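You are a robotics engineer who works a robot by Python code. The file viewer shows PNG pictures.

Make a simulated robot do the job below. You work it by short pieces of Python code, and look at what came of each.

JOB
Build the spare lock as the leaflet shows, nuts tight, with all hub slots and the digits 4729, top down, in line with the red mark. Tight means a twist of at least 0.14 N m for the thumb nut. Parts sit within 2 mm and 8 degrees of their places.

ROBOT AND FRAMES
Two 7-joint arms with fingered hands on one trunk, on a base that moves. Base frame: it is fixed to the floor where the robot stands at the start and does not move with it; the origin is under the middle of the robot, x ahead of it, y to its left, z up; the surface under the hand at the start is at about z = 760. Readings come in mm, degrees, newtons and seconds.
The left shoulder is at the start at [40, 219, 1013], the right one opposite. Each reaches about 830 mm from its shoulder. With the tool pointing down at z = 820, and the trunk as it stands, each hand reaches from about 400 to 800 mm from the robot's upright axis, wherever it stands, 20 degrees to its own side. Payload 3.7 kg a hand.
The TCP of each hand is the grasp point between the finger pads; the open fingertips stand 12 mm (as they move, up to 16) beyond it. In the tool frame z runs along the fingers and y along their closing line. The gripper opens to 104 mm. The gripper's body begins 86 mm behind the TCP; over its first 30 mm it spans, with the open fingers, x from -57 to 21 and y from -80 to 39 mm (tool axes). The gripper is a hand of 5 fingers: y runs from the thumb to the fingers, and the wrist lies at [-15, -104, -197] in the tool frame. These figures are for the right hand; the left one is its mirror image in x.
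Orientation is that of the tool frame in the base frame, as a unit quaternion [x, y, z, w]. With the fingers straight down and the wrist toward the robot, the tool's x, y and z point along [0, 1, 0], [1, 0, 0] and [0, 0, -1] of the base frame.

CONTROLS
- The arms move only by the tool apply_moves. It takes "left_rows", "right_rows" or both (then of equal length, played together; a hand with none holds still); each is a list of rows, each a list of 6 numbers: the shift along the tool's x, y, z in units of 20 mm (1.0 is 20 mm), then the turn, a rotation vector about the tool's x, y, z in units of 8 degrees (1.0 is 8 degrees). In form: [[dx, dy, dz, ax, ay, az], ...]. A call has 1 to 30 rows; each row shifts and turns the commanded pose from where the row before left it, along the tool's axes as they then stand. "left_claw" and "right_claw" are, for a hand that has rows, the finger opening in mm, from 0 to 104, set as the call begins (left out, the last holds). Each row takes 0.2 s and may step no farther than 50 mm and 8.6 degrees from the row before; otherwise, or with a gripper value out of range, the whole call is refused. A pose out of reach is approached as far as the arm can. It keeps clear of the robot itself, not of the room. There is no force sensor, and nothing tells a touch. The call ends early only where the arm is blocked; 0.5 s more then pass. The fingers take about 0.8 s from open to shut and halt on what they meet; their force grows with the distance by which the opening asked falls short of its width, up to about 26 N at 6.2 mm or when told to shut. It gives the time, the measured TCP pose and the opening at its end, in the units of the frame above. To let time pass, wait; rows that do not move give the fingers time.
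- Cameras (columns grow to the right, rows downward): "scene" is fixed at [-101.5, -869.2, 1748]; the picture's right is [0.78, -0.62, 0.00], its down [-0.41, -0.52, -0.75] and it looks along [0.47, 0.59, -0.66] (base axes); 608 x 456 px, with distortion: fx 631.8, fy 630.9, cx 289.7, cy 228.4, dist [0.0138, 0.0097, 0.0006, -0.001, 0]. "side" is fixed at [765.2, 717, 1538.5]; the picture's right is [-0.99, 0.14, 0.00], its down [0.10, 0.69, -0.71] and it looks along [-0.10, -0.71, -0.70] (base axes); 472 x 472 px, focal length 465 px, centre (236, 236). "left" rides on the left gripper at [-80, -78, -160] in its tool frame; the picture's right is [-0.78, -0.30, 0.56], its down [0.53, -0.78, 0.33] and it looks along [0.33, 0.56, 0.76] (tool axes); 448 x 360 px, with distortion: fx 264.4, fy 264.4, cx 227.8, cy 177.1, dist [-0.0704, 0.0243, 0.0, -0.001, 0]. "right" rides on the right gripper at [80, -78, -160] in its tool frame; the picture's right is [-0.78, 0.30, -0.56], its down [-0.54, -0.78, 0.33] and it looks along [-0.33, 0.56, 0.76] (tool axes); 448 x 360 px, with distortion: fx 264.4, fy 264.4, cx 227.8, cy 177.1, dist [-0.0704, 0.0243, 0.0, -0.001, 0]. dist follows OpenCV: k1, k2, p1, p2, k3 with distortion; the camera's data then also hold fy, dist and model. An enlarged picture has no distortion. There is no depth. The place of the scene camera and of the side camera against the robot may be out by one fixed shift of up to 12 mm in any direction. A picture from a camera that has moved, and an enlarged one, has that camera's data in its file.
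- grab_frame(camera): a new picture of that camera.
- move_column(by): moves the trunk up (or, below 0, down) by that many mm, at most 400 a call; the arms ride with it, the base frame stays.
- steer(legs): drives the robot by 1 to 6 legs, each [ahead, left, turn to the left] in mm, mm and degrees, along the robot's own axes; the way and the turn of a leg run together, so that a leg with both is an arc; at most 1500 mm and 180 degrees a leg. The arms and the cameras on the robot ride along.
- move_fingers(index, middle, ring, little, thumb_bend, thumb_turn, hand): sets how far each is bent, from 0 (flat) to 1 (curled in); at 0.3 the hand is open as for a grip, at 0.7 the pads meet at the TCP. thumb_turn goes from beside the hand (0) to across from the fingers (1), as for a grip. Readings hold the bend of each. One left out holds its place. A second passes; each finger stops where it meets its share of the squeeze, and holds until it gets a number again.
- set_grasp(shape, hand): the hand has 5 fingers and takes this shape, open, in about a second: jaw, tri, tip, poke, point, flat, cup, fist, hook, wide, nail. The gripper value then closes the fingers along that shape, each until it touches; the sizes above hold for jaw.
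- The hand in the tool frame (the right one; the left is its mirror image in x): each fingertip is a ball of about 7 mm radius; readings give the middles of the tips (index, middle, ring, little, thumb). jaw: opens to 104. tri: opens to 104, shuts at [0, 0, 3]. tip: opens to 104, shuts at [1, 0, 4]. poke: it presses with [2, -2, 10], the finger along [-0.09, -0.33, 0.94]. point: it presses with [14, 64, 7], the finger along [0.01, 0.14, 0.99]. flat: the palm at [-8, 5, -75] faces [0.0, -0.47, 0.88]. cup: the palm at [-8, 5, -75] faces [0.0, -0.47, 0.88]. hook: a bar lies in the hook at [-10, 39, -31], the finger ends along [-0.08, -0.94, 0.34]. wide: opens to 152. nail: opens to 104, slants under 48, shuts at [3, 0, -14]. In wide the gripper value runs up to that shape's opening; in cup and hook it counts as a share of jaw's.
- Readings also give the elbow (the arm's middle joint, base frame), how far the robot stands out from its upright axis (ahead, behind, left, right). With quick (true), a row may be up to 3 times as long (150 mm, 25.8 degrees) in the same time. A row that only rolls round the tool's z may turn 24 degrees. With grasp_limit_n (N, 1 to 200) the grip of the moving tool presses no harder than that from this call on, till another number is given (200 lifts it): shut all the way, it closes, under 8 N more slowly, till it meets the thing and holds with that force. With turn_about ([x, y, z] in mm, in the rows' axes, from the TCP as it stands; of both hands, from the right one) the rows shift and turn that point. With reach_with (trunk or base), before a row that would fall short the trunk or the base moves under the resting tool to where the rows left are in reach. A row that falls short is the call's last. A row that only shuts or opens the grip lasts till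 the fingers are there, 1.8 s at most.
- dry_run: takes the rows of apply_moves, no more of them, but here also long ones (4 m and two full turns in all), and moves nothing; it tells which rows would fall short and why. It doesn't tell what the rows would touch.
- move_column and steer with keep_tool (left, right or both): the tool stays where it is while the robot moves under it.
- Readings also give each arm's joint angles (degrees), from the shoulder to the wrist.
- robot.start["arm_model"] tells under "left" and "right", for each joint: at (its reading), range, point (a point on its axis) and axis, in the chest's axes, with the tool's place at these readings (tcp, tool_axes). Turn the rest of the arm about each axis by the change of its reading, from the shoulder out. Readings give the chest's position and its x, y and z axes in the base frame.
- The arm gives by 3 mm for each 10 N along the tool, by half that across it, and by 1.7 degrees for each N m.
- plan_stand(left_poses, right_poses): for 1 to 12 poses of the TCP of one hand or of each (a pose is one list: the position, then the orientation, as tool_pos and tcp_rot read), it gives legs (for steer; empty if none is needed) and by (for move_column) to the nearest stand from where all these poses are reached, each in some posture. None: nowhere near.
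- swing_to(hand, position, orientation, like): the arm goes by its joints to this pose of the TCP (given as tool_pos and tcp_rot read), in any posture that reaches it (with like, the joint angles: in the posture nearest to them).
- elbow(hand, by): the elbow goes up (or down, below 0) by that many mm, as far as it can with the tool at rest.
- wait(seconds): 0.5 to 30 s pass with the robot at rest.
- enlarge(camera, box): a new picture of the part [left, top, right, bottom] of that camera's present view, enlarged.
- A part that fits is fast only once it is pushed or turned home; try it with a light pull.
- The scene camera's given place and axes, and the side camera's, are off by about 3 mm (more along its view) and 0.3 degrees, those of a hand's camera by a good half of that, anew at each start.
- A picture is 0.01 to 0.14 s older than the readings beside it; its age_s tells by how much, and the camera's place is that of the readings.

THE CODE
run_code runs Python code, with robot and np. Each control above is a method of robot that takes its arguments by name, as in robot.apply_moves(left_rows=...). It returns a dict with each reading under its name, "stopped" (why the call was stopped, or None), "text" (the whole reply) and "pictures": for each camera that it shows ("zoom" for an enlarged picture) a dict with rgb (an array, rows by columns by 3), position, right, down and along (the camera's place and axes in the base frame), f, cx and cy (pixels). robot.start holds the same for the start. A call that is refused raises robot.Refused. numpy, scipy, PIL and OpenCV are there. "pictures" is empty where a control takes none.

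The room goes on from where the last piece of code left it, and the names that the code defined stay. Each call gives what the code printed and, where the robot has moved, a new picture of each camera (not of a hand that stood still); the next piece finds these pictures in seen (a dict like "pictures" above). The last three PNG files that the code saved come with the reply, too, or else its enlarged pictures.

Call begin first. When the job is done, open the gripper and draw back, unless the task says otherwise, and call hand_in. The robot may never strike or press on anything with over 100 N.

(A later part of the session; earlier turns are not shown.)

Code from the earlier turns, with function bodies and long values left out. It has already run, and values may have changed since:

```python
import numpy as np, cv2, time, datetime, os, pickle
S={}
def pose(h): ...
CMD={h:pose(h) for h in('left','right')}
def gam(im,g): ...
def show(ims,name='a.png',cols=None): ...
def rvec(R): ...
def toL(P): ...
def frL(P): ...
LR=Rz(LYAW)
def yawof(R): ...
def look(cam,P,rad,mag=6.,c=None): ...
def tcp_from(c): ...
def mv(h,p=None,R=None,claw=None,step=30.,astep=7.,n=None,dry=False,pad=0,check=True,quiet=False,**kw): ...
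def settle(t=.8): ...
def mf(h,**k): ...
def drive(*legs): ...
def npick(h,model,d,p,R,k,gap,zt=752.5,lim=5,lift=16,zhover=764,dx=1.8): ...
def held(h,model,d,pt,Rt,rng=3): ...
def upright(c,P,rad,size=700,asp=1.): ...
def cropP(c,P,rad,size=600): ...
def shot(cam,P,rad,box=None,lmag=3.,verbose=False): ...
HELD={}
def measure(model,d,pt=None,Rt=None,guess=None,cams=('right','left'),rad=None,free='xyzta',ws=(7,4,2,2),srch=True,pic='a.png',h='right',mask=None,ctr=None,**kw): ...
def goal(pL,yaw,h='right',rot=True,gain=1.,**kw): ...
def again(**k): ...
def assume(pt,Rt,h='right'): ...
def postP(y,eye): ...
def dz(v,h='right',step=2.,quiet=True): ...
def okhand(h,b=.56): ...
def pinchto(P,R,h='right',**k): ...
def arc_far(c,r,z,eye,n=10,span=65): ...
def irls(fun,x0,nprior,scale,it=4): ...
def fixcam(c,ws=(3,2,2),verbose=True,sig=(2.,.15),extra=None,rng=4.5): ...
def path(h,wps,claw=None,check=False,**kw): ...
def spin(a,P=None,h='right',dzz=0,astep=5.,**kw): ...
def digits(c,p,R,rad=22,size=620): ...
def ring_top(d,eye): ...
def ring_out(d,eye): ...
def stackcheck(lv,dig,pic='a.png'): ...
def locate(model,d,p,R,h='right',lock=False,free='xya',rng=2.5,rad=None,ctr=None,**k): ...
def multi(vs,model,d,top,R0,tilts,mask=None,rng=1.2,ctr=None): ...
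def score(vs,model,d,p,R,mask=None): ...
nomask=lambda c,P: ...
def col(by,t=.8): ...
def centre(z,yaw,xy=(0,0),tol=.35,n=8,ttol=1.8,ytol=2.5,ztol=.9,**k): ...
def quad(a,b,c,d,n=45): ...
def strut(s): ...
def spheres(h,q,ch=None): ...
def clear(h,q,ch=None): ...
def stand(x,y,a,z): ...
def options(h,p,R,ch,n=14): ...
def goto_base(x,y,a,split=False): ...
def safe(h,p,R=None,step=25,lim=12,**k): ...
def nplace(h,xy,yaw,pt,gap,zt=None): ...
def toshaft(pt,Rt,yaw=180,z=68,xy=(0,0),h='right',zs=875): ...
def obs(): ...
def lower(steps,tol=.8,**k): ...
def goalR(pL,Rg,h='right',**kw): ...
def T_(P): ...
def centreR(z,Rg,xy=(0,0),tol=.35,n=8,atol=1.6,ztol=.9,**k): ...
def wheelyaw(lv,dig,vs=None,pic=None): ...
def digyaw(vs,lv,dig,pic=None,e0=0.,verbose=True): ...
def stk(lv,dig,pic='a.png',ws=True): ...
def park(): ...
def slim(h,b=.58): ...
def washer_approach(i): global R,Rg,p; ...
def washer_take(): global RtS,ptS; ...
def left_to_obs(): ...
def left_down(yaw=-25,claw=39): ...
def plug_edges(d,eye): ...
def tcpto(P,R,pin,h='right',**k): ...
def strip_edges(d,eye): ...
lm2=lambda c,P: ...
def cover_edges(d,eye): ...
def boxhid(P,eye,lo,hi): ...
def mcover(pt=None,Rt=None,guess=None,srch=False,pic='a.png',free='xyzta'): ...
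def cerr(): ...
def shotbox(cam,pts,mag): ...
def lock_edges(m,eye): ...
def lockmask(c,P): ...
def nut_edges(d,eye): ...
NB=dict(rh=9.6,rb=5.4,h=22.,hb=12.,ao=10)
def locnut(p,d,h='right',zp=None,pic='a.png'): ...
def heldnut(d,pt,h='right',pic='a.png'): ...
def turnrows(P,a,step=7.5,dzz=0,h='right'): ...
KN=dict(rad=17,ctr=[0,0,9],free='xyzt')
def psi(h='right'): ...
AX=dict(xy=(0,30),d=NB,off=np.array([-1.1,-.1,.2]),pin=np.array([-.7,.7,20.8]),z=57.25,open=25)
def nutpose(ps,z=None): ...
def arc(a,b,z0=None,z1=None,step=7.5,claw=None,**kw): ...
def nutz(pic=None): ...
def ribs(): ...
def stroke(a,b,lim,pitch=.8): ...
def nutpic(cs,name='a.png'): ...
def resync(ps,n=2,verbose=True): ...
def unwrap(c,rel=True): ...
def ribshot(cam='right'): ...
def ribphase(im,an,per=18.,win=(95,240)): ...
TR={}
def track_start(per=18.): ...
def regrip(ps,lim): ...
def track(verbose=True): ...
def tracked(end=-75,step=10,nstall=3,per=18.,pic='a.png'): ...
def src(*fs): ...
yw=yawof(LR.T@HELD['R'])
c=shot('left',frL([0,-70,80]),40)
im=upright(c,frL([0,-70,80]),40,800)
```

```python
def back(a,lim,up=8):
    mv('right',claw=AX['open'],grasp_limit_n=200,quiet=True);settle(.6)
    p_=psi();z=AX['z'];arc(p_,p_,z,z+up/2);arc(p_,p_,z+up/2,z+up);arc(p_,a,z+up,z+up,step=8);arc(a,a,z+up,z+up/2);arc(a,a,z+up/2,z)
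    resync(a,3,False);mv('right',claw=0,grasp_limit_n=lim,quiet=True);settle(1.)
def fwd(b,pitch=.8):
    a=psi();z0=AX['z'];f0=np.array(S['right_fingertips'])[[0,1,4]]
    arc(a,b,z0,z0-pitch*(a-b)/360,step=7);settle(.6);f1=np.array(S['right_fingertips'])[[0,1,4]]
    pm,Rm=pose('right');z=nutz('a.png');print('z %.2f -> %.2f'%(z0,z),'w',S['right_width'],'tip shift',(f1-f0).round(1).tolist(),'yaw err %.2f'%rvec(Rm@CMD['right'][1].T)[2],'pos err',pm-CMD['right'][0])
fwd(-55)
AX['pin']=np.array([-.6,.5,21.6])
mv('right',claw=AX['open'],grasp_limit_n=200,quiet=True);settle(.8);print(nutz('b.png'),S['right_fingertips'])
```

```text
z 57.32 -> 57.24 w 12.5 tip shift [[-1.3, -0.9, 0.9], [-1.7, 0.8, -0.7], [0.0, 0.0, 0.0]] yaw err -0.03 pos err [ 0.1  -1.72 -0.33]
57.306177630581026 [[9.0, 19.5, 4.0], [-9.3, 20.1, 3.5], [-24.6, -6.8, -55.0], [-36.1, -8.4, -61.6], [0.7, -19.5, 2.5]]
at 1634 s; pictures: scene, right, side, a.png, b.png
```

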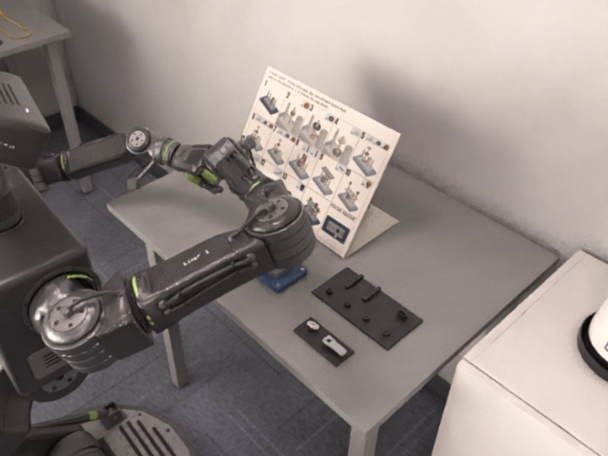

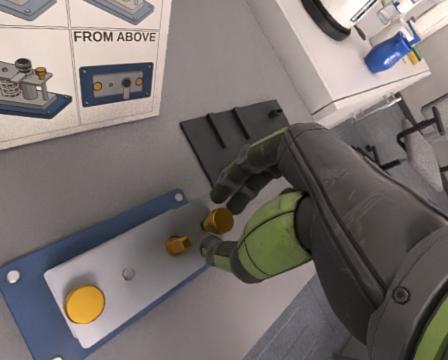

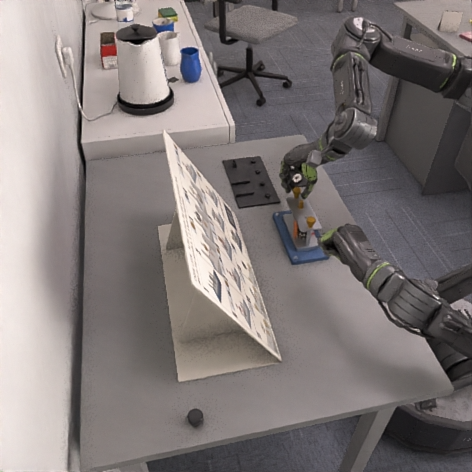

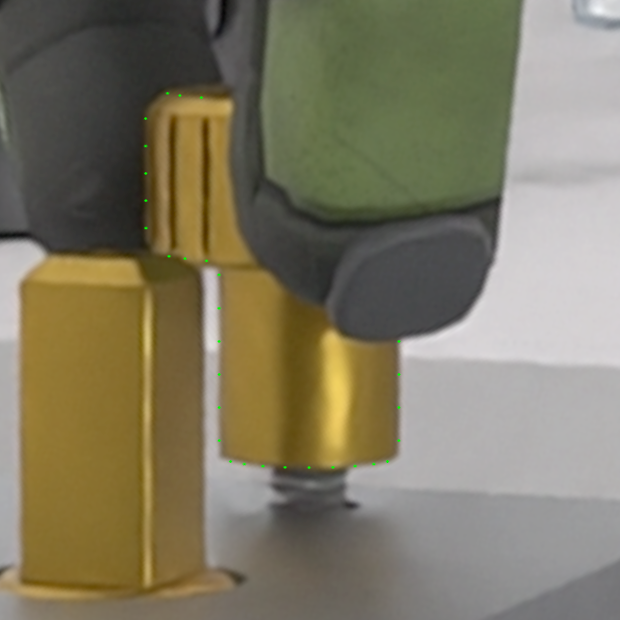

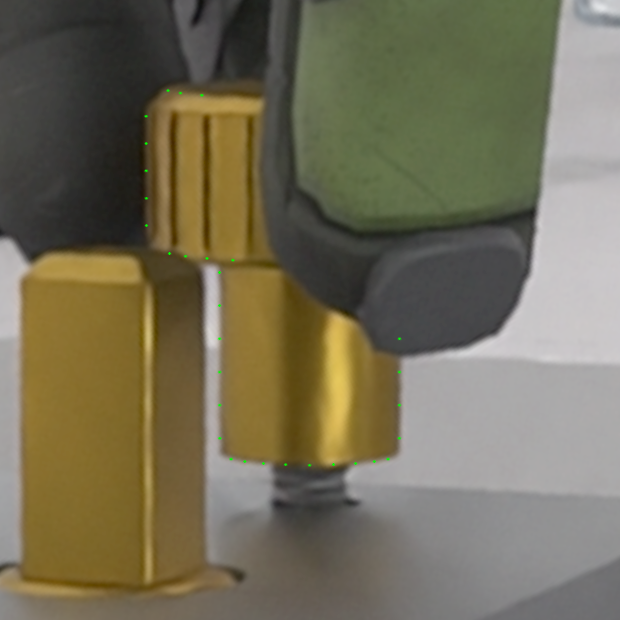

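```python
for i in range(2):
    back(146,11);print(S['right_fingertips'],np.round(S['right_joint angles']));fwd(-55)
```

```text
[[8.9, 13.7, 4.0], [-8.9, 11.9, 3.8], [-24.7, -6.1, -64.2], [-36.5, -7.2, -69.3], [0.4, -13.6, 3.0]] [  91.   19.  -85.   55.  123. -108. -106.]
z 57.31 -> 56.86 w 9.7 tip shift [[0.2, -2.2, 0.0], [0.8, -0.1, 0.5], [-0.3, 0.0, 0.0]] yaw err -0.39 pos err [-0.01 -2.36  0.37]
[[9.4, 12.7, 3.8], [-9.0, 12.9, 3.9], [-24.9, -5.2, -64.5], [-36.0, -6.5, -69.7], [-0.5, -13.5, 1.8]] [  91.   19.  -86.   56.  124. -107. -107.]
z 56.86 -> 56.36 w 13.4 tip shift [[-0.4, -0.6, -1.3], [1.0, -1.3, -0.2], [0.0, 0.0, 0.0]] yaw err 0.19 pos err [ 0.19 -1.16 -0.39]
at 1676 s; pictures: scene, right, side, a.png
```

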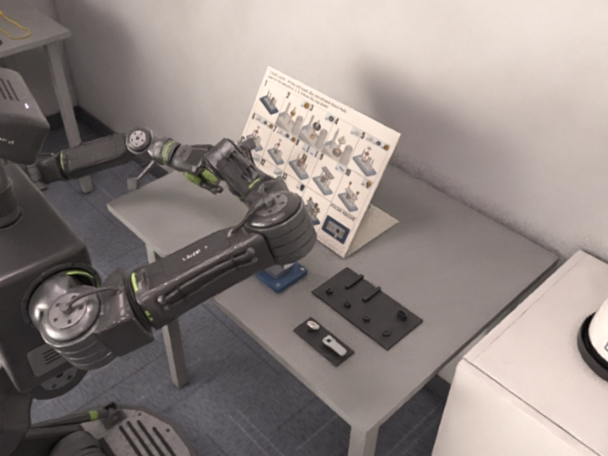

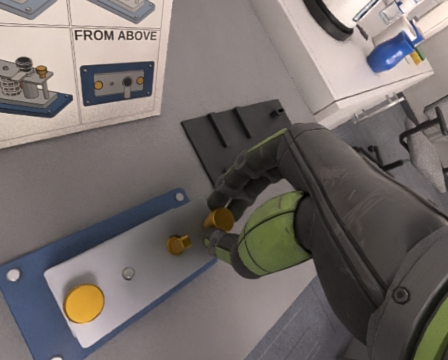

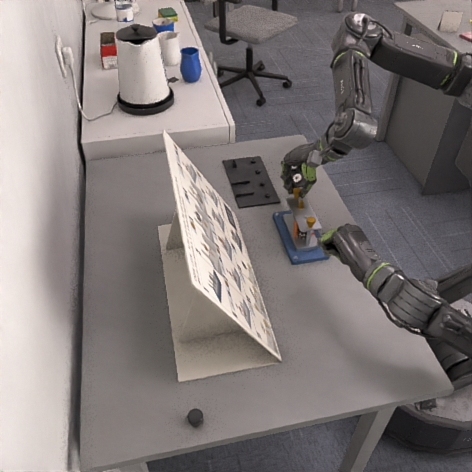

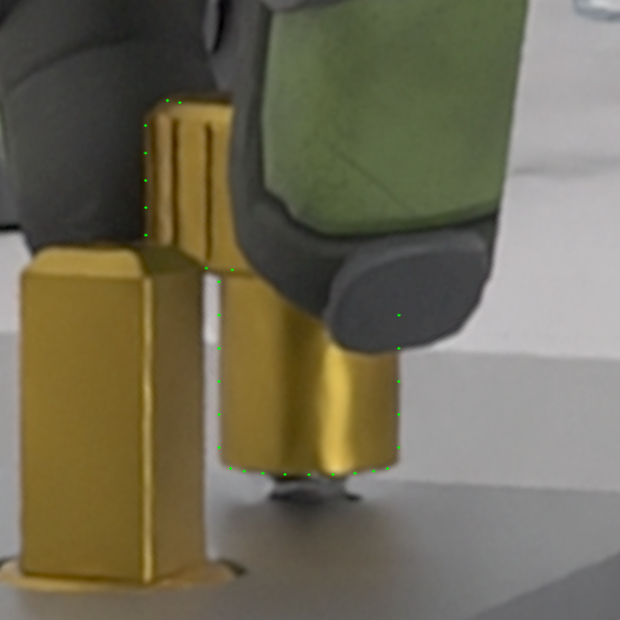

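```python
for i in range(4):
    back(146,11);fwd(-55)
    if AX['z']<54.75:break
```

```text
z 56.36 -> 55.91 w 10.7 tip shift [[1.7, 0.5, 0.5], [-0.7, 2.6, 0.2], [2.2, 1.4, 0.2]] yaw err -0.03 pos err [-1.01 -0.36 -0.89]
z 55.91 -> 55.51 w 10.7 tip shift [[-1.1, 0.2, 0.6], [-1.3, 0.8, 1.1], [0.5, 1.0, 0.7]] yaw err 0.08 pos err [-1.01 -1.46  0.17]
z 55.51 -> 54.99 w 12.0 tip shift [[0.0, 0.0, 0.0], [-0.3, -0.9, 0.3], [-0.3, 0.5, 1.1]] yaw err 0.08 pos err [-0.21 -1.36 -0.53]
z 54.99 -> 54.70 w 11.4 tip shift [[1.1, 0.7, 0.7], [-1.4, -1.1, -0.8], [-0.5, 1.1, 0.0]] yaw err 0.33 pos err [ 0.19 -1.16  0.88]
at 1759 s; pictures: scene, side, a.png
```

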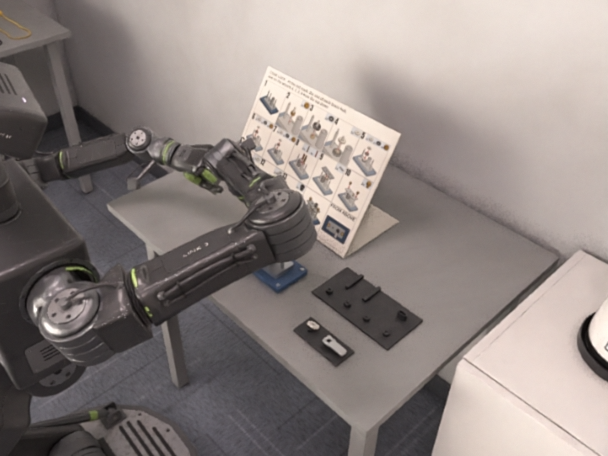

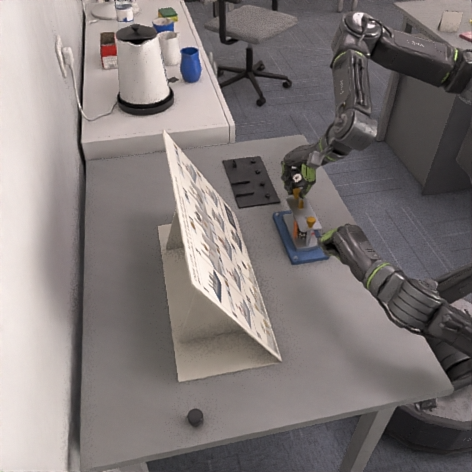

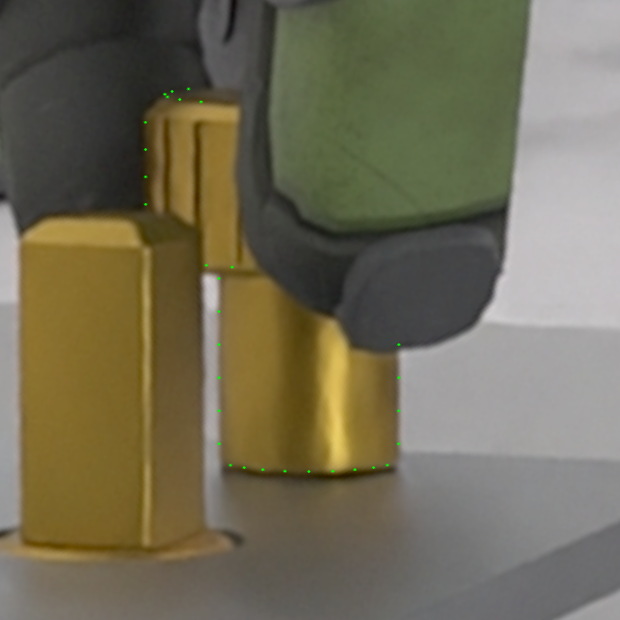

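```python
AX['z']=54.5;AX['pin']=np.array([-.6,.5,20.6])
back(35,12);print(tracked(-50,step=10,nstall=2))
```

```text
grip [[7.9, 12.0, 4.0], [-9.2, 12.8, 3.7], [-0.6, -12.5, 3.2]] w 11.7
psi 25 hand -10.0 nut -10.2 (step -10.2) q 0.98 tips [  7.9  12.   -9.2  12.8  -0.2 -14.5] lag 0.11 0.15 w 11.7
psi 15 hand -20.0 nut -20.3 (step -10.1) q 0.99 tips [  7.9  12.   -9.2  12.8   0.4 -13.3] lag 0.52 0.51 w 11.8
psi 5 hand -30.0 nut -29.4 (step -9.1) q 0.98 tips [  7.9  12.   -9.2  12.8  -1.2 -13.5] lag 0.16 0.15 w 12.2
psi -5 hand -40.0 nut -41.2 (step -11.7) q 0.99 tips [  7.9  12.   -9.7  12.    0.3 -13.6] lag 0.20 0.09 w 13.0
psi -15 hand -50.0 nut -49.6 (step -8.5) q 0.99 tips [  8.8  12.   -9.7  12.   -1.1 -14.4] lag 0.12 -0.06 w 12.7
psi -25 hand -60.0 nut -58.7 (step -9.1) q 0.99 tips [  8.8  12.   -9.7  12.   -1.1 -14.4] lag 0.61 0.61 w 12.5
psi -35 hand -70.0 nut -66.6 (step -7.9) q 0.98 tips [  9.   11.2  -9.7  12.   -0.4 -13.2] lag 0.44 0.31 w 11.4
psi -45 hand -80.0 nut -79.9 (step -13.3) q 0.99 tips [  7.8  10.8  -9.2  11.6   0.9 -13.7] lag 0.29 0.10 w 11.0
psi -55 hand -90.0 nut -86.9 (step -7.0) q 0.98 tips [  7.8  10.8  -9.2  11.6  -1.5 -13.8] lag 0.68 0.59 w 11.0
False
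at 1784 s; pictures: scene, side, a.png
```

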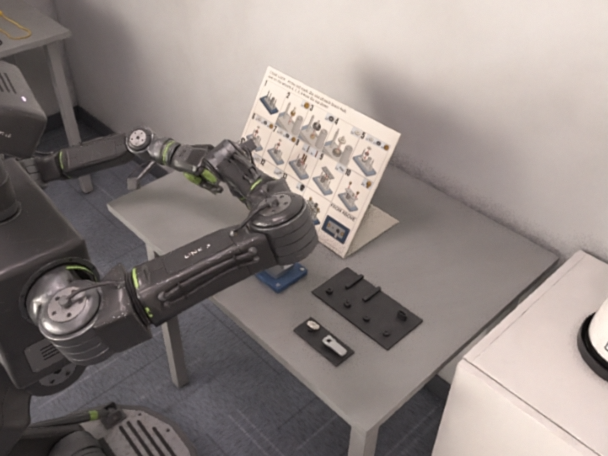

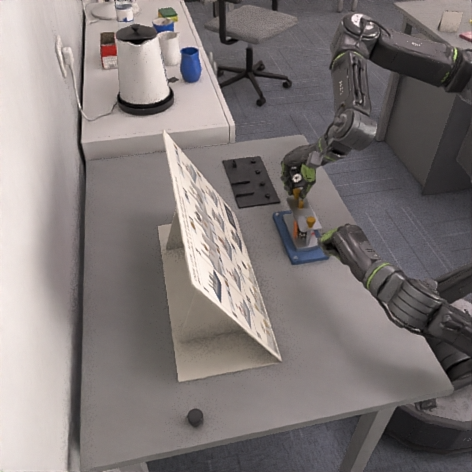

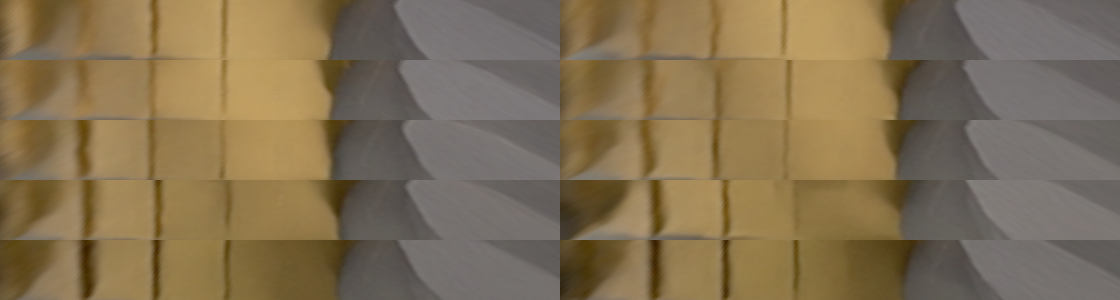

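```python
AX['z']=54.3
back(35,12);print(tracked(-50,step=10,nstall=2))
```

```text
grip [[8.3, 11.6, 4.0], [-9.3, 13.0, 4.5], [0.3, -15.2, 2.8]] w 12.8
psi 25 hand -10.0 nut -5.0 (step -5.0) q 0.99 tips [  8.9  10.7  -9.3  13.   -0.7 -13.8] lag 0.03 0.05 w 12.3
psi 15 hand -20.0 nut -13.9 (step -8.9) q 0.98 tips [  9.1  11.5  -8.3  13.2  -0.5 -14.3] lag 0.07 -0.06 w 11.3
psi 5 hand -30.0 nut -22.9 (step -9.0) q 0.99 tips [  7.8  11.7  -8.3  13.2  -0.9 -13.6] lag 0.08 0.06 w 12.0
psi -5 hand -40.0 nut -34.5 (step -11.6) q 0.98 tips [  7.8  11.7  -8.3  13.2  -0.3 -14.3] lag 0.14 0.01 w 12.4
psi -15 hand -50.0 nut -43.9 (step -9.4) q 0.97 tips [  9.1  10.7  -8.4  12.   -0.3 -14.3] lag 0.08 0.11 w 12.3
psi -25 hand -60.0 nut -53.0 (step -9.1) q 0.98 tips [  7.9  11.4  -9.5  13.3   0.4 -14.6] lag 0.34 0.20 w 12.4
psi -35 hand -70.0 nut -63.5 (step -10.4) q 0.99 tips [  8.3  11.   -9.1  12.    0.4 -14.6] lag 0.20 0.15 w 12.4
psi -45 hand -80.0 nut -72.8 (step -9.4) q 0.98 tips [  8.3  11.   -9.1  12.    0.4 -14.6] lag 0.22 0.10 w 12.3
psi -55 hand -90.0 nut -81.1 (step -8.2) q 0.99 tips [  8.9  11.   -9.3  12.2  -1.3 -13.6] lag 0.17 -0.03 w 12.9
False
at 1811 s; pictures: scene, side, a.png
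```

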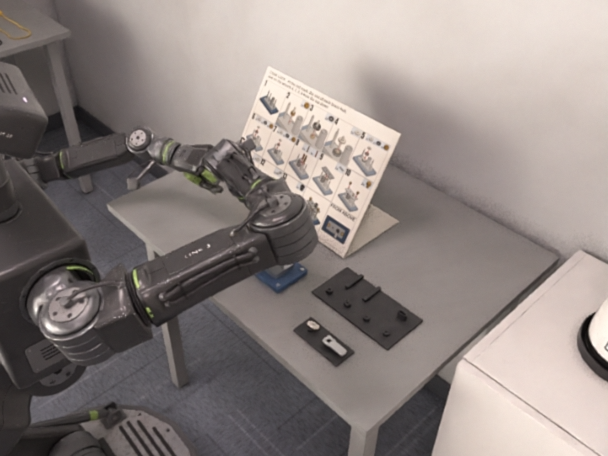

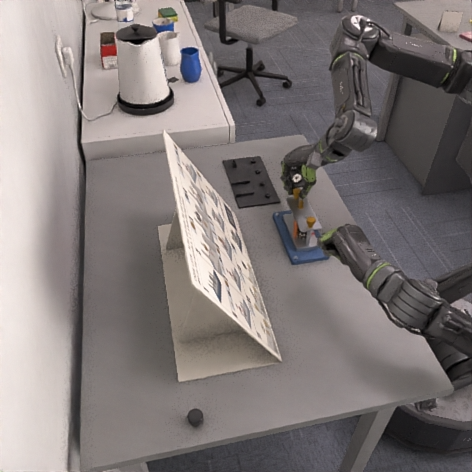

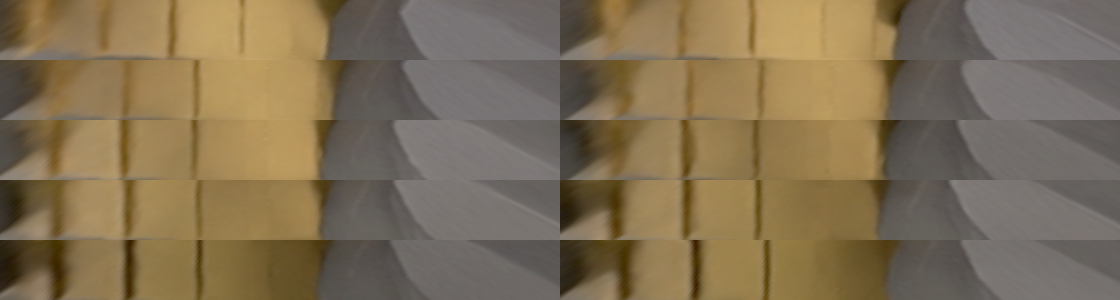

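```python
AX['z']=54.2;AX['pin']=np.array([-.6,.5,19.5])
back(32,17);print(tracked(-50,step=8,nstall=2))
```

```text
grip [[8.8, 11.4, 4.0], [-8.3, 10.9, 3.6], [0.0, -14.0, 3.0]] w 11.6
psi 24 hand -8.0 nut -3.0 (step -3.0) q 0.98 tips [  9.   10.8  -8.7  11.5  -1.1 -14.2] lag 0.46 0.48 w 10.7
psi 16 hand -16.0 nut -12.3 (step -9.3) q 0.98 tips [  8.2  11.7  -9.4  10.6  -1.5 -13.9] lag 0.40 0.27 w 11.5
psi 8 hand -24.0 nut -19.5 (step -7.2) q 0.97 tips [ 10.2  10.9  -7.8  12.2  -0.6 -13.3] lag 0.02 -0.09 w 10.6
psi 0 hand -32.0 nut -28.1 (step -8.6) q 0.96 tips [  9.   11.6 -10.1  10.7  -1.3 -13.1] lag 0.18 0.11 w 11.0
psi -8 hand -40.0 nut -35.1 (step -7.0) q 0.97 tips [  8.8  10.7  -8.9  10.4   0.4 -13. ] lag 0.38 0.25 w 11.0
psi -16 hand -48.0 nut -42.4 (step -7.3) q 0.98 tips [  9.4  11.4  -8.9  10.4   0.4 -13. ] lag 0.19 0.21 w 11.1
psi -24 hand -56.0 nut -50.8 (step -8.4) q 0.98 tips [  9.2  12.3  -8.6  11.4   0.4 -13. ] lag 0.41 0.35 w 11.1
psi -32 hand -64.0 nut -57.4 (step -6.6) q 0.98 tips [  9.4  10.9  -8.6  11.4   0.4 -13. ] lag 0.39 0.24 w 11.1
psi -40 hand -72.0 nut -63.9 (step -6.5) q 0.98 tips [  9.4  10.7  -7.4  11.4   0.4 -13. ] lag 0.44 0.23 w 11.0
psi -48 hand -80.0 nut -72.1 (step -8.2) q 0.98 tips [  9.5  12.5  -7.9  13.   -0.1 -13.4] lag 0.42 0.23 w 10.9
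psi -56 hand -88.0 nut -77.1 (step -5.0) q 0.98 tips [  8.6  11.3  -7.9  13.   -1.5 -13.5] lag 0.28 0.35 w 10.9
False
at 1839 s; pictures: scene, side, a.png
```

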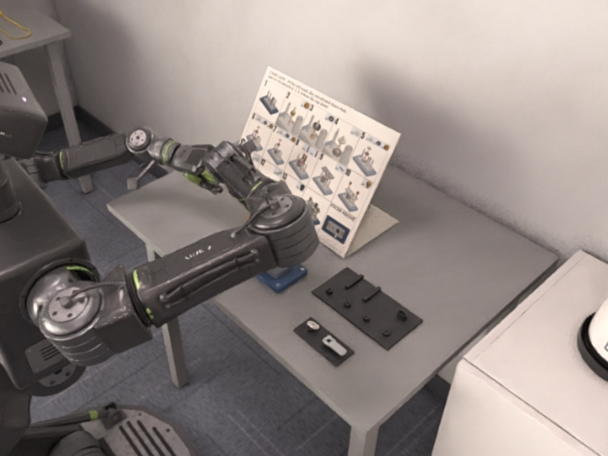

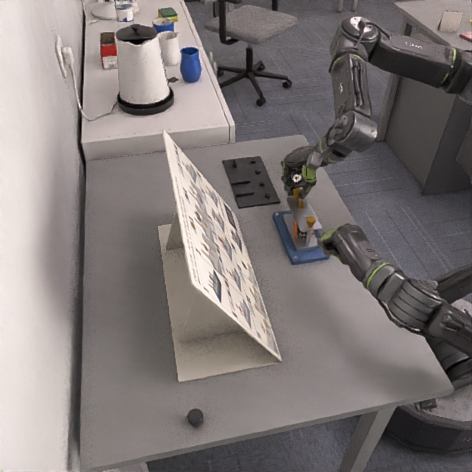

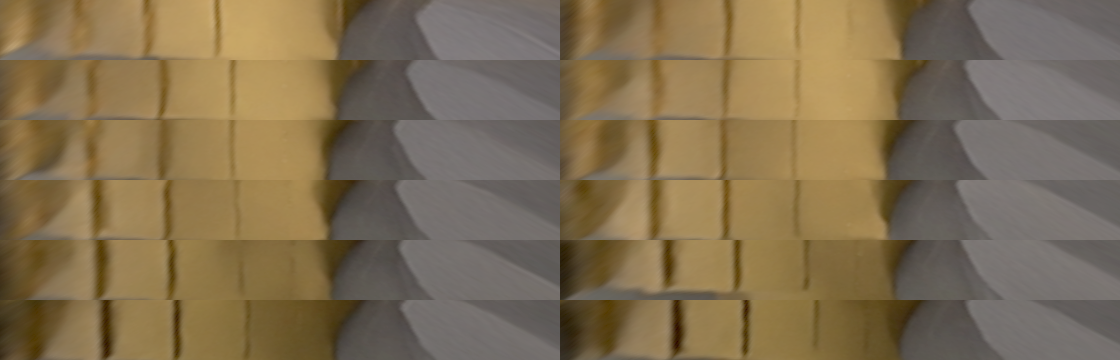

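```python
AX['z']=54.1;AX['pin']=np.array([-.6,.5,18.8])
back(30,19);print(tracked(-48,step=8,nstall=2))
```

```text
grip [[8.3, 11.8, 4.2], [-8.5, 11.9, 4.2], [-0.6, -12.4, 2.7]] w 9.7
psi 22 hand -8.0 nut -0.3 (step -0.3) q 0.95 tips [ 10.3  11.4  -9.7  11.1  -2.1 -12.8] lag 0.06 0.06 w 8.9
psi 14 hand -16.0 nut -1.5 (step -1.3) q 0.98 tips [  7.4  11.2  -8.7  11.9  -2.1 -12.3] lag 0.24 0.12 w 8.7
True
at 1854 s; pictures: scene, right, side, a.png
```

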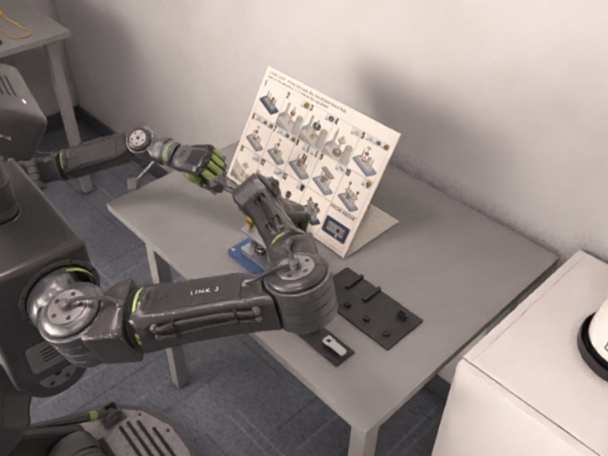

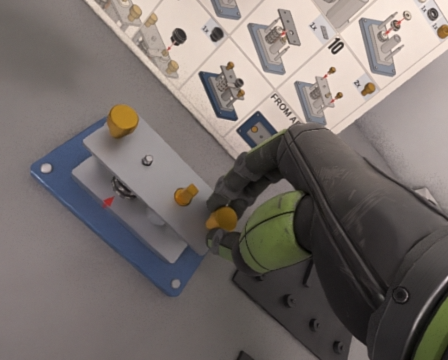

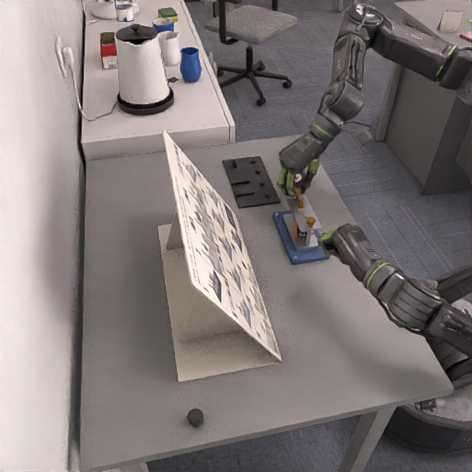

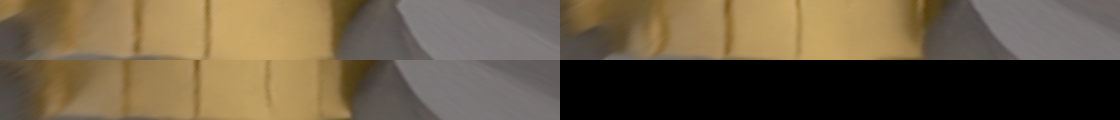

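```python
def handyaw(n=3):
    o=[]
    for i in range(n):
        c=shot('right',frL([*AX['xy'],AX['z']+12]),6);tp,tR=tcp_from(c);o.append(np.r_[tp,rvec(tR@CMD['right'][1].T)])
    o=np.array(o);return o.mean(0),o.std(0)
arc(psi(),psi()-8,step=4);settle(.8);track()
a,sa=handyaw();q0=np.array(S['right_joint angles']);print(a,sa,S['right_fingers'] if 'right_fingers' in S else [k for k in S if 'right' in k])
```

```text
psi 6 hand -24.0 nut -7.2 (step -5.6) q 0.99 tips [ 10.   10.3  -9.   12.   -1.1 -12.6] lag 0.53 0.44 w 8.9
[498.78 -96.73 856.13   0.14   0.25   0.53] [0. 0. 0. 0. 0. 0.] ['right_tool_pos', 'right_tcp_rot', 'right_width', 'right_shape', 'right_bend', 'right_fingertips', 'right_joint angles', 'right_elbow', "right joints allow a turn about the tool's z of", 'right hand out of reach, approached as far as the arm can']
at 1856 s; pictures: scene, right, side, 4752_zoom.png, 4754_zoom.png, 4755_zoom.png
```

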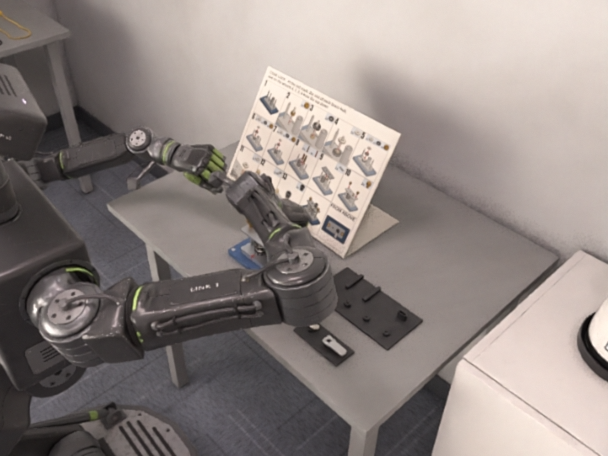

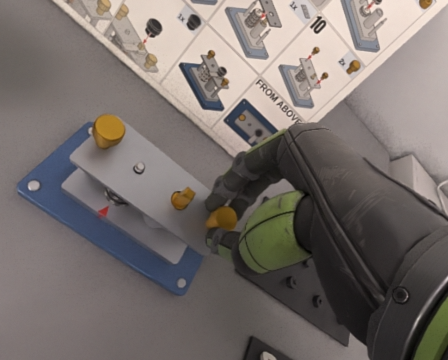

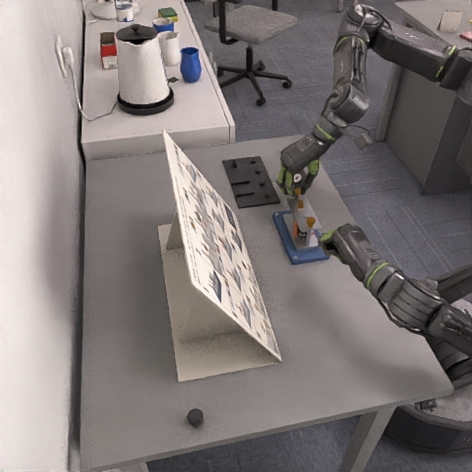

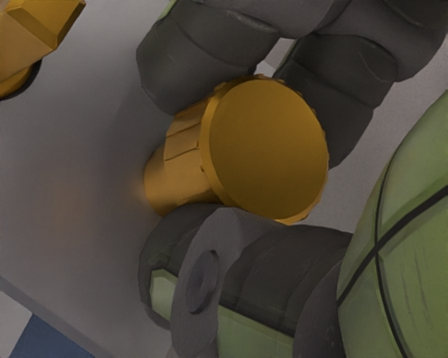

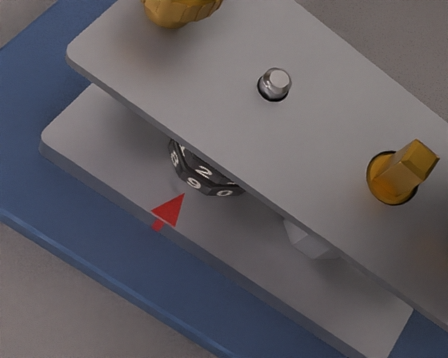

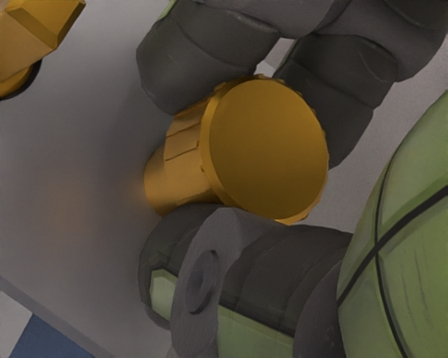

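```python
n=0
while psi()>-48 and n<2:
    arc(psi(),psi()-7,step=3.5);settle(.6);d=track();n=n+1 if d>-2 else 0
    f=np.array(S['right_fingertips'])[[0,1,4]]
    if abs(f[2,0])>5:break
a,sa=handyaw(1);print(a,S['right_bend'])
show([gam(u,.6) for u in TR['ims']],'a.png',cols=2)
```

```text
psi -1 hand -31.0 nut -13.0 (step -5.8) q 0.98 tips [ 10.   10.3  -9.1  12.6  -0.8 -11.8] lag 0.54 0.47 w 8.8
psi -8 hand -38.0 nut -20.0 (step -7.0) q 0.98 tips [ 10.   10.3  -9.1  12.6   0.6 -11.8] lag 0.22 0.09 w 8.5
psi -15 hand -45.0 nut -26.6 (step -6.7) q 0.98 tips [ 10.   10.3  -9.1  12.6   0.6 -11.8] lag 0.15 0.11 w 8.5
psi -22 hand -52.0 nut -32.7 (step -6.1) q 0.98 tips [ 10.   10.3  -9.1  12.6   0.  -12.7] lag 0.17 0.09 w 8.5
psi -29 hand -59.0 nut -39.2 (step -6.6) q 0.99 tips [ 10.   10.3  -9.9  13.2  -0.5 -12. ] lag 0.23 -0.09 w 8.5
psi -36 hand -66.0 nut -44.6 (step -5.4) q 0.98 tips [ 10.   10.3  -9.9  13.2  -0.5 -12. ] lag 0.15 0.07 w 8.5
psi -43 hand -73.0 nut -51.6 (step -7.0) q 0.99 tips [ 10.   10.3  -9.9  13.2  -0.5 -12. ] lag 0.28 0.15 w 8.5
psi -50 hand -80.0 nut -53.4 (step -1.8) q 0.98 tips [  9.1  11.   -8.1  13.3  -0.9 -13.1] lag 0.20 -0.03 w 8.2
[499.9  -96.15 856.44   0.21  -0.18   0.2 ] [0.68, 0.65, 1.0, 1.0, 0.67, 1.0]
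at 1867 s; pictures: scene, right, side, a.png
```

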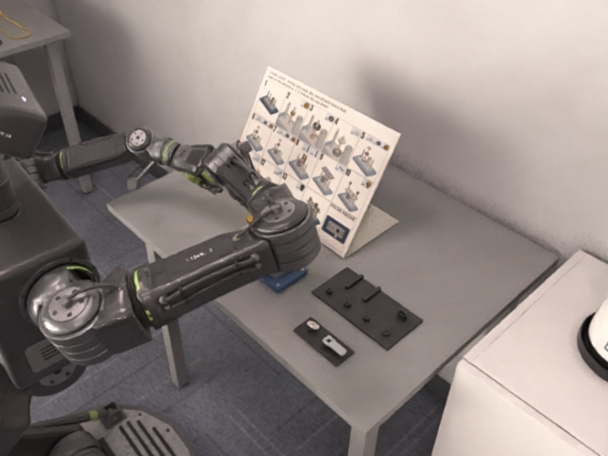

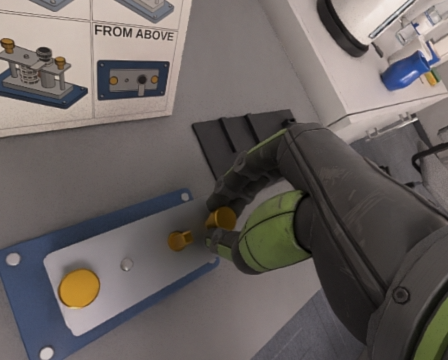

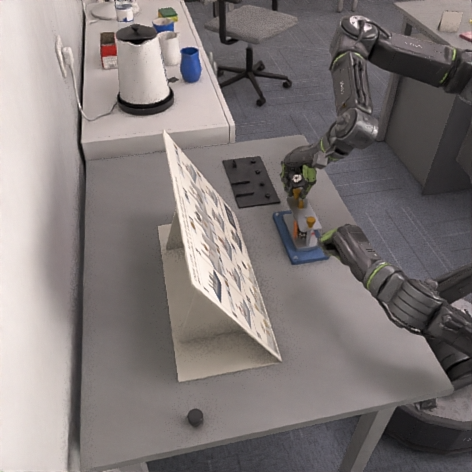

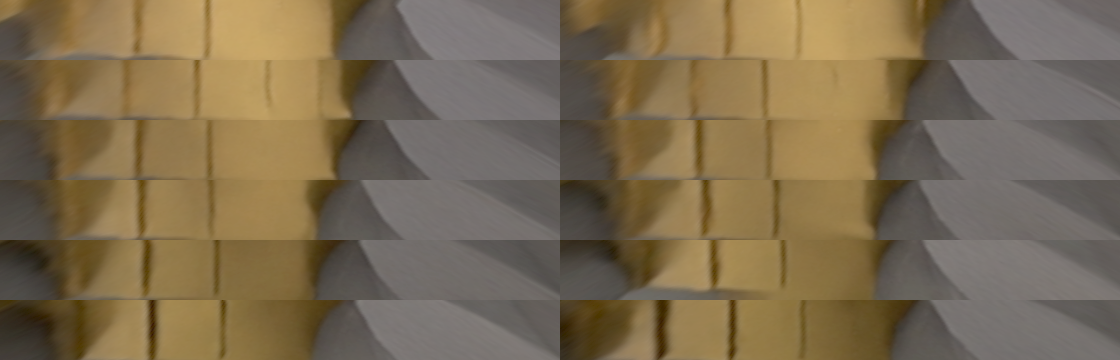

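```python
c0=look('right',frL([0,0,50]),45,mag=2.5);q0=np.array(S['right_joint angles']);P0=pose('right')
mf('right',index=.61,middle=.6,thumb_bend=.6);settle(.8)
b,_=handyaw(1);P1=pose('right');print(b-a,np.array(S['right_joint angles'])-q0,P1[0]-P0[0],rvec(P1[1]@P0[1].T),S['right_fingertips']);print(track())
```

```text
[-0.53 -0.68 -0.1  -0.06  0.2  -0.14] [ 0.   0.   0.  -0.1  0.2 -0.1  0.1] [-0.1 -0.4  0.7] [ 0.06  0.15 -0.11] [[5.5, 19.2, 4.6], [-11.2, 19.2, 4.2], [-25.2, -3.4, -64.7], [-37.4, -6.6, -70.5], [2.7, -21.1, 3.4]]
psi -50 hand -80.0 nut -52.5 (step 0.9) q 0.98 tips [  5.5  19.2 -11.2  19.2   2.7 -21.1] lag 0.06 -0.13 w 25.2
0.9024745440218123
at 1869 s; pictures: scene, right, side, 4820_zoom.png, 4821_zoom.png, 4822_zoom.png
```

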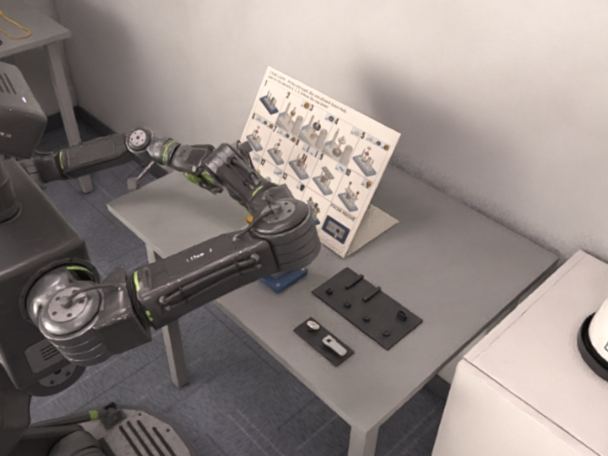

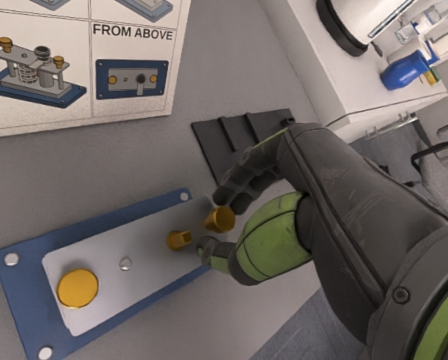

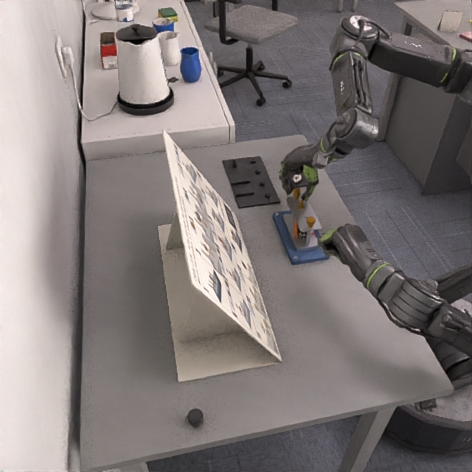

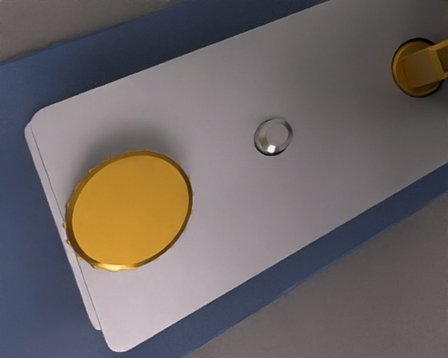

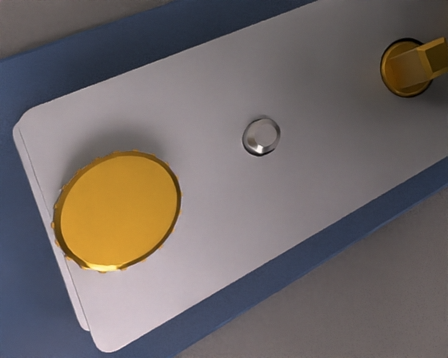

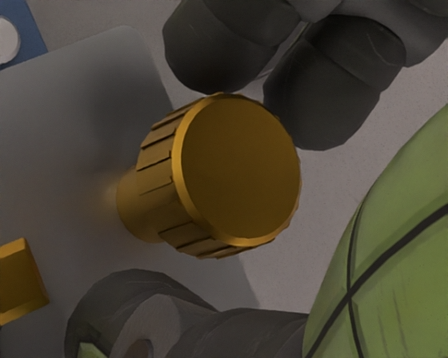

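```python
def turn_on(end,step=7,nst=4,thr=.25):
    n=0
    while psi()>end and n<nst:
        arc(psi(),psi()-step,step=3.5);settle(.5);d=track();n=n+1 if d>-thr*step else 0
        f=np.array(S['right_fingertips'])[[0,1,4]]
        if abs(f[2,0])>4.5 or f[2,1]>-9:print('thumb strays');break
    return n
def spring():
    a,_=handyaw(1);P0=pose('right');b_=S['right_bend']
    mf('right',index=b_[0]-.06,middle=b_[1]-.05,thumb_bend=b_[4]-.06);settle(.5)
    b,_=handyaw(1);P1=pose('right');print('spring cam',b-a,'read',P1[0]-P0[0],rvec(P1[1]@P0[1].T),'=> twist %.3f'%(-(b-a)[5]/1.7));track()
print(nutz());AX['z']=54.1
back(30,26);track_start(18.);print(S['right_fingertips'],S['right_width'])
turn_on(-48);spring()
show([gam(u,.6) for u in TR['ims']],'a.png',cols=2)
```

```text
54.13465960097823
[[8.7, 10.5, 4.2], [-8.4, 12.2, 4.2], [-24.8, -6.3, -64.4], [-35.9, -6.1, -69.8], [-0.4, -13.0, 3.7]] 8.1
psi 23 hand -7.0 nut -0.1 (step -0.1) q 0.98 tips [  7.1  10.7  -8.6  12.9  -1.  -12.6] lag 0.32 0.30 w 7.5
psi 16 hand -14.0 nut -0.9 (step -0.9) q 0.96 tips [  9.1  12.1 -10.1   8.9   0.2 -12.6] lag -0.16 -0.23 w 7.0
psi 9 hand -21.0 nut -0.8 (step 0.2) q 0.98 tips [  9.1  12.1  -8.5  10.2  -0.4 -12.6] lag -0.10 -0.27 w 6.6
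psi 2 hand -28.0 nut -1.0 (step -0.2) q 0.98 tips [  8.5  11.2 -12.1  10.   -2.9 -12.4] lag 0.11 -0.02 w 6.7
spring cam [ 1.58 -0.14  0.85 -0.05 -0.13 -0.34] read [3.3 2.3 1.8] [-0.08 -0.09 -0.32] => twist 0.198
psi 2 hand -28.0 nut -0.5 (step 0.5) q 0.97 tips [  7.1  18.6 -11.   14.4   0.8 -20.7] lag -0.22 -0.34 w 25.3
at 1888 s; pictures: scene, right, side, a.png
```

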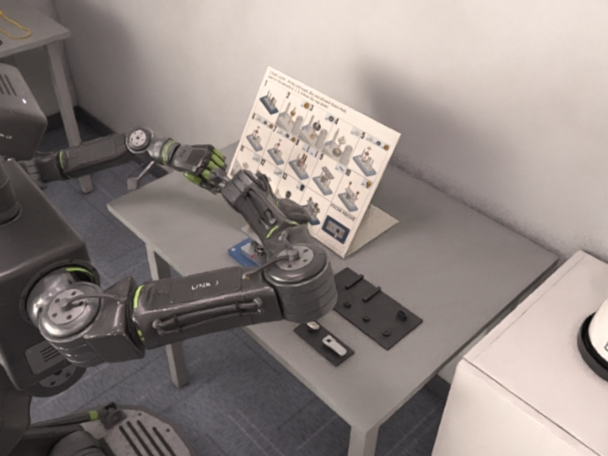

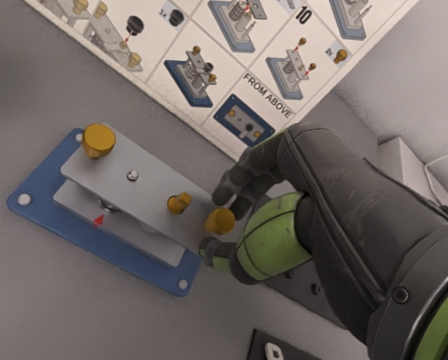

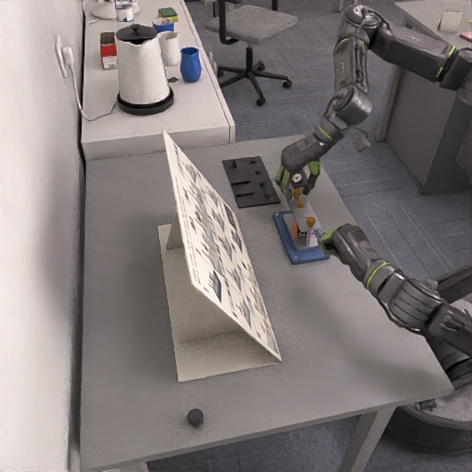

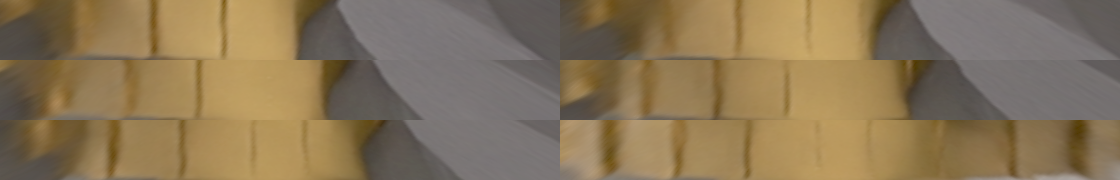

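```python
AX['pin']=np.array([-.3,.5,19.3])
back(5,22);track_start(18.);print(S['right_fingertips'],S['right_width'])
turn_on(-48,nst=5);spring()
show([gam(u,.6) for u in TR['ims']],'a.png',cols=2)
```

```text
[[9.2, 11.2, 4.2], [-8.6, 12.5, 3.5], [-24.6, -5.3, -65.3], [-35.7, -5.7, -69.9], [-0.1, -13.3, 2.2]] 10.8
psi -2 hand -7.0 nut -0.1 (step -0.1) q 0.97 tips [  7.5   9.9  -8.6  12.5  -1.3 -12.5] lag 0.45 0.25 w 9.8
psi -9 hand -14.0 nut -0.6 (step -0.6) q 0.98 tips [  7.5   9.9 -10.3  12.3  -2.7 -13. ] lag 0.33 0.20 w 10.7
psi -16 hand -21.0 nut -1.0 (step -0.3) q 0.98 tips [  9.2   8.6  -9.9  13.2  -3.4 -13.3] lag 0.43 0.37 w 10.8
psi -23 hand -28.0 nut -4.6 (step -3.6) q 0.92 tips [  9.2   8.6  -8.9  12.6  -1.9 -13.4] lag 0.63 0.52 w 9.7
psi -30 hand -35.0 nut -13.9 (step -9.3) q 0.45 tips [ 9.4  7.3 -8.9 10.9 11.5  1.9] lag 0.07 -0.17 w 7.7
thumb strays
spring cam [-3.84  0.11  0.27 -0.05  0.21  0.13] read [-4.6 -0.8 -0.6] [-0.12  0.19  0.16] => twist -0.075
psi -30 hand -35.0 nut -10.7 (step 3.2) q 0.99 tips [  6.9  14.1  -7.8  16.3  -2.6 -17.2] lag 0.20 -0.01 w 17.3
at 1904 s; pictures: scene, right, side, a.png
```

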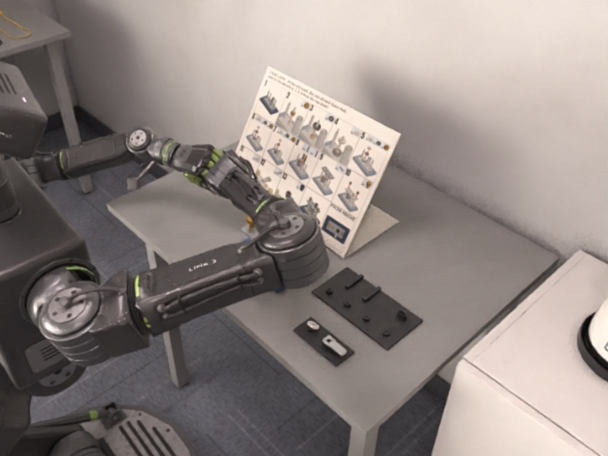

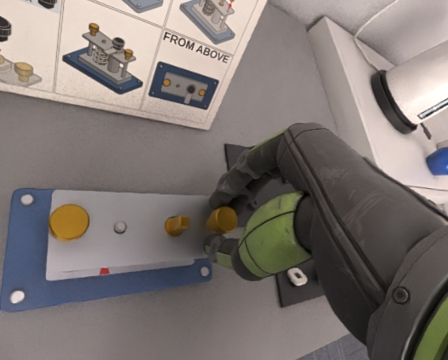

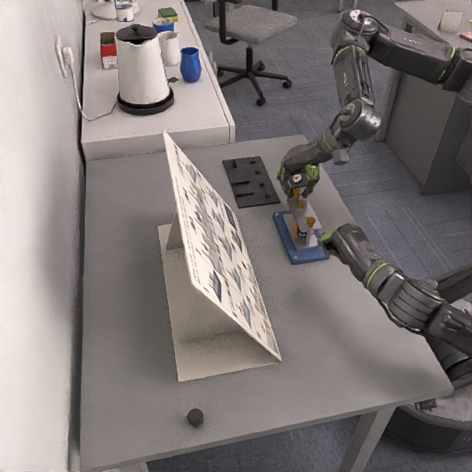

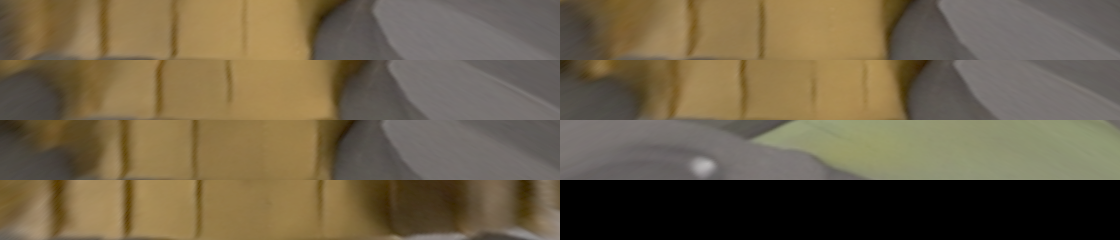

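```python
def spring(v=True):
    a,_=handyaw(1);P0=pose('right');b_=S['right_bend']
    mf('right',index=.6,middle=.59,thumb_bend=.6);settle(.5)
    b,_=handyaw(1);P1=pose('right');print('  spring cam',b-a,'read',P1[0]-P0[0],rvec(P1[1]@P0[1].T),'=> twist %.3f'%(-(b-a)[5]/1.7));d=track(False);print('  nut total %.1f'%TR['ang'])
def test(ps,wind,lim):
    regrip(ps,lim);track_start(18.)
    if wind:arc(psi(),psi()-wind,step=3.5)
    settle(.5);track(False);print('ps',ps,'wind',wind,'lim',lim,'nut %.1f'%TR['ang'],np.array(S['right_fingertips'])[[0,1,4],:2].ravel());spring()
AX['pin']=np.array([-.6,.5,19.3])
mv('right',claw=24,grasp_limit_n=200,quiet=True);settle(.6)
for ps,w in[(-10,0),(-10,10),(-10,20),(15,0),(15,10),(15,20)]:test(ps,w,20)
```

```text
ps -10 wind 0 lim 20 nut -0.4 [  8.9   9.1  -9.5  11.8   0.  -13.5]
  spring cam [ 0.25 -0.51 -0.06  0.03  0.   -0.02] read [ 1.  -0.4  0. ] [0. 0. 0.] => twist 0.013
  nut total -0.3
ps -10 wind 10 lim 20 nut -0.1 [  8.9  10.3  -9.2  14.6  -1.9 -12.2]
  spring cam [ 0.44 -1.39  0.74 -0.05 -0.06 -0.18] read [ 0.9 -0.7  1.3] [-0.09 -0.07 -0.16] => twist 0.106
  nut total 0.2
ps -10 wind 20 lim 20 nut -17.0 [  8.1  10.1 -11.2  13.5  -4.1 -12. ]
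  spring cam [ 0.3  -1.06  0.1  -0.05  0.08 -0.35] read [ 0.9 -3.1 -0.4] [-0.22  0.13 -0.26] => twist 0.205
  nut total -18.4
ps 15 wind 0 lim 20 nut 0.1 [  8.8  10.4  -9.9  11.7  -0.2 -12.2]
  spring cam [ 0.27 -0.43  0.2  -0.04 -0.05 -0.03] read [ 0.3 -0.4  0.2] [-0.16 -0.03 -0.16] => twist 0.018
  nut total 0.4
ps 15 wind 10 lim 20 nut -0.1 [ 10.6   9.8 -10.5  13.5  -2.3 -12.6]
  spring cam [ 0.4  -0.65  0.65  0.07  0.   -0.06] read [-0.6 -0.7  0.6] [-0.16 -0.01 -0.  ] => twist 0.038
  nut total 0.2
ps 15 wind 20 lim 20 nut -18.7 [  7.8  10.3  -9.1  12.5  -4.3 -12.7]
  spring cam [-0.11 -1.78  0.44 -0.09  0.06 -0.33] read [ 0.7 -3.7  0.6] [-0.16  0.16 -0.32] => twist 0.192
  nut total -17.0
at 1955 s; pictures: scene, right, side, 5134_zoom.png, 5136_zoom.png, 5137_zoom.png
```

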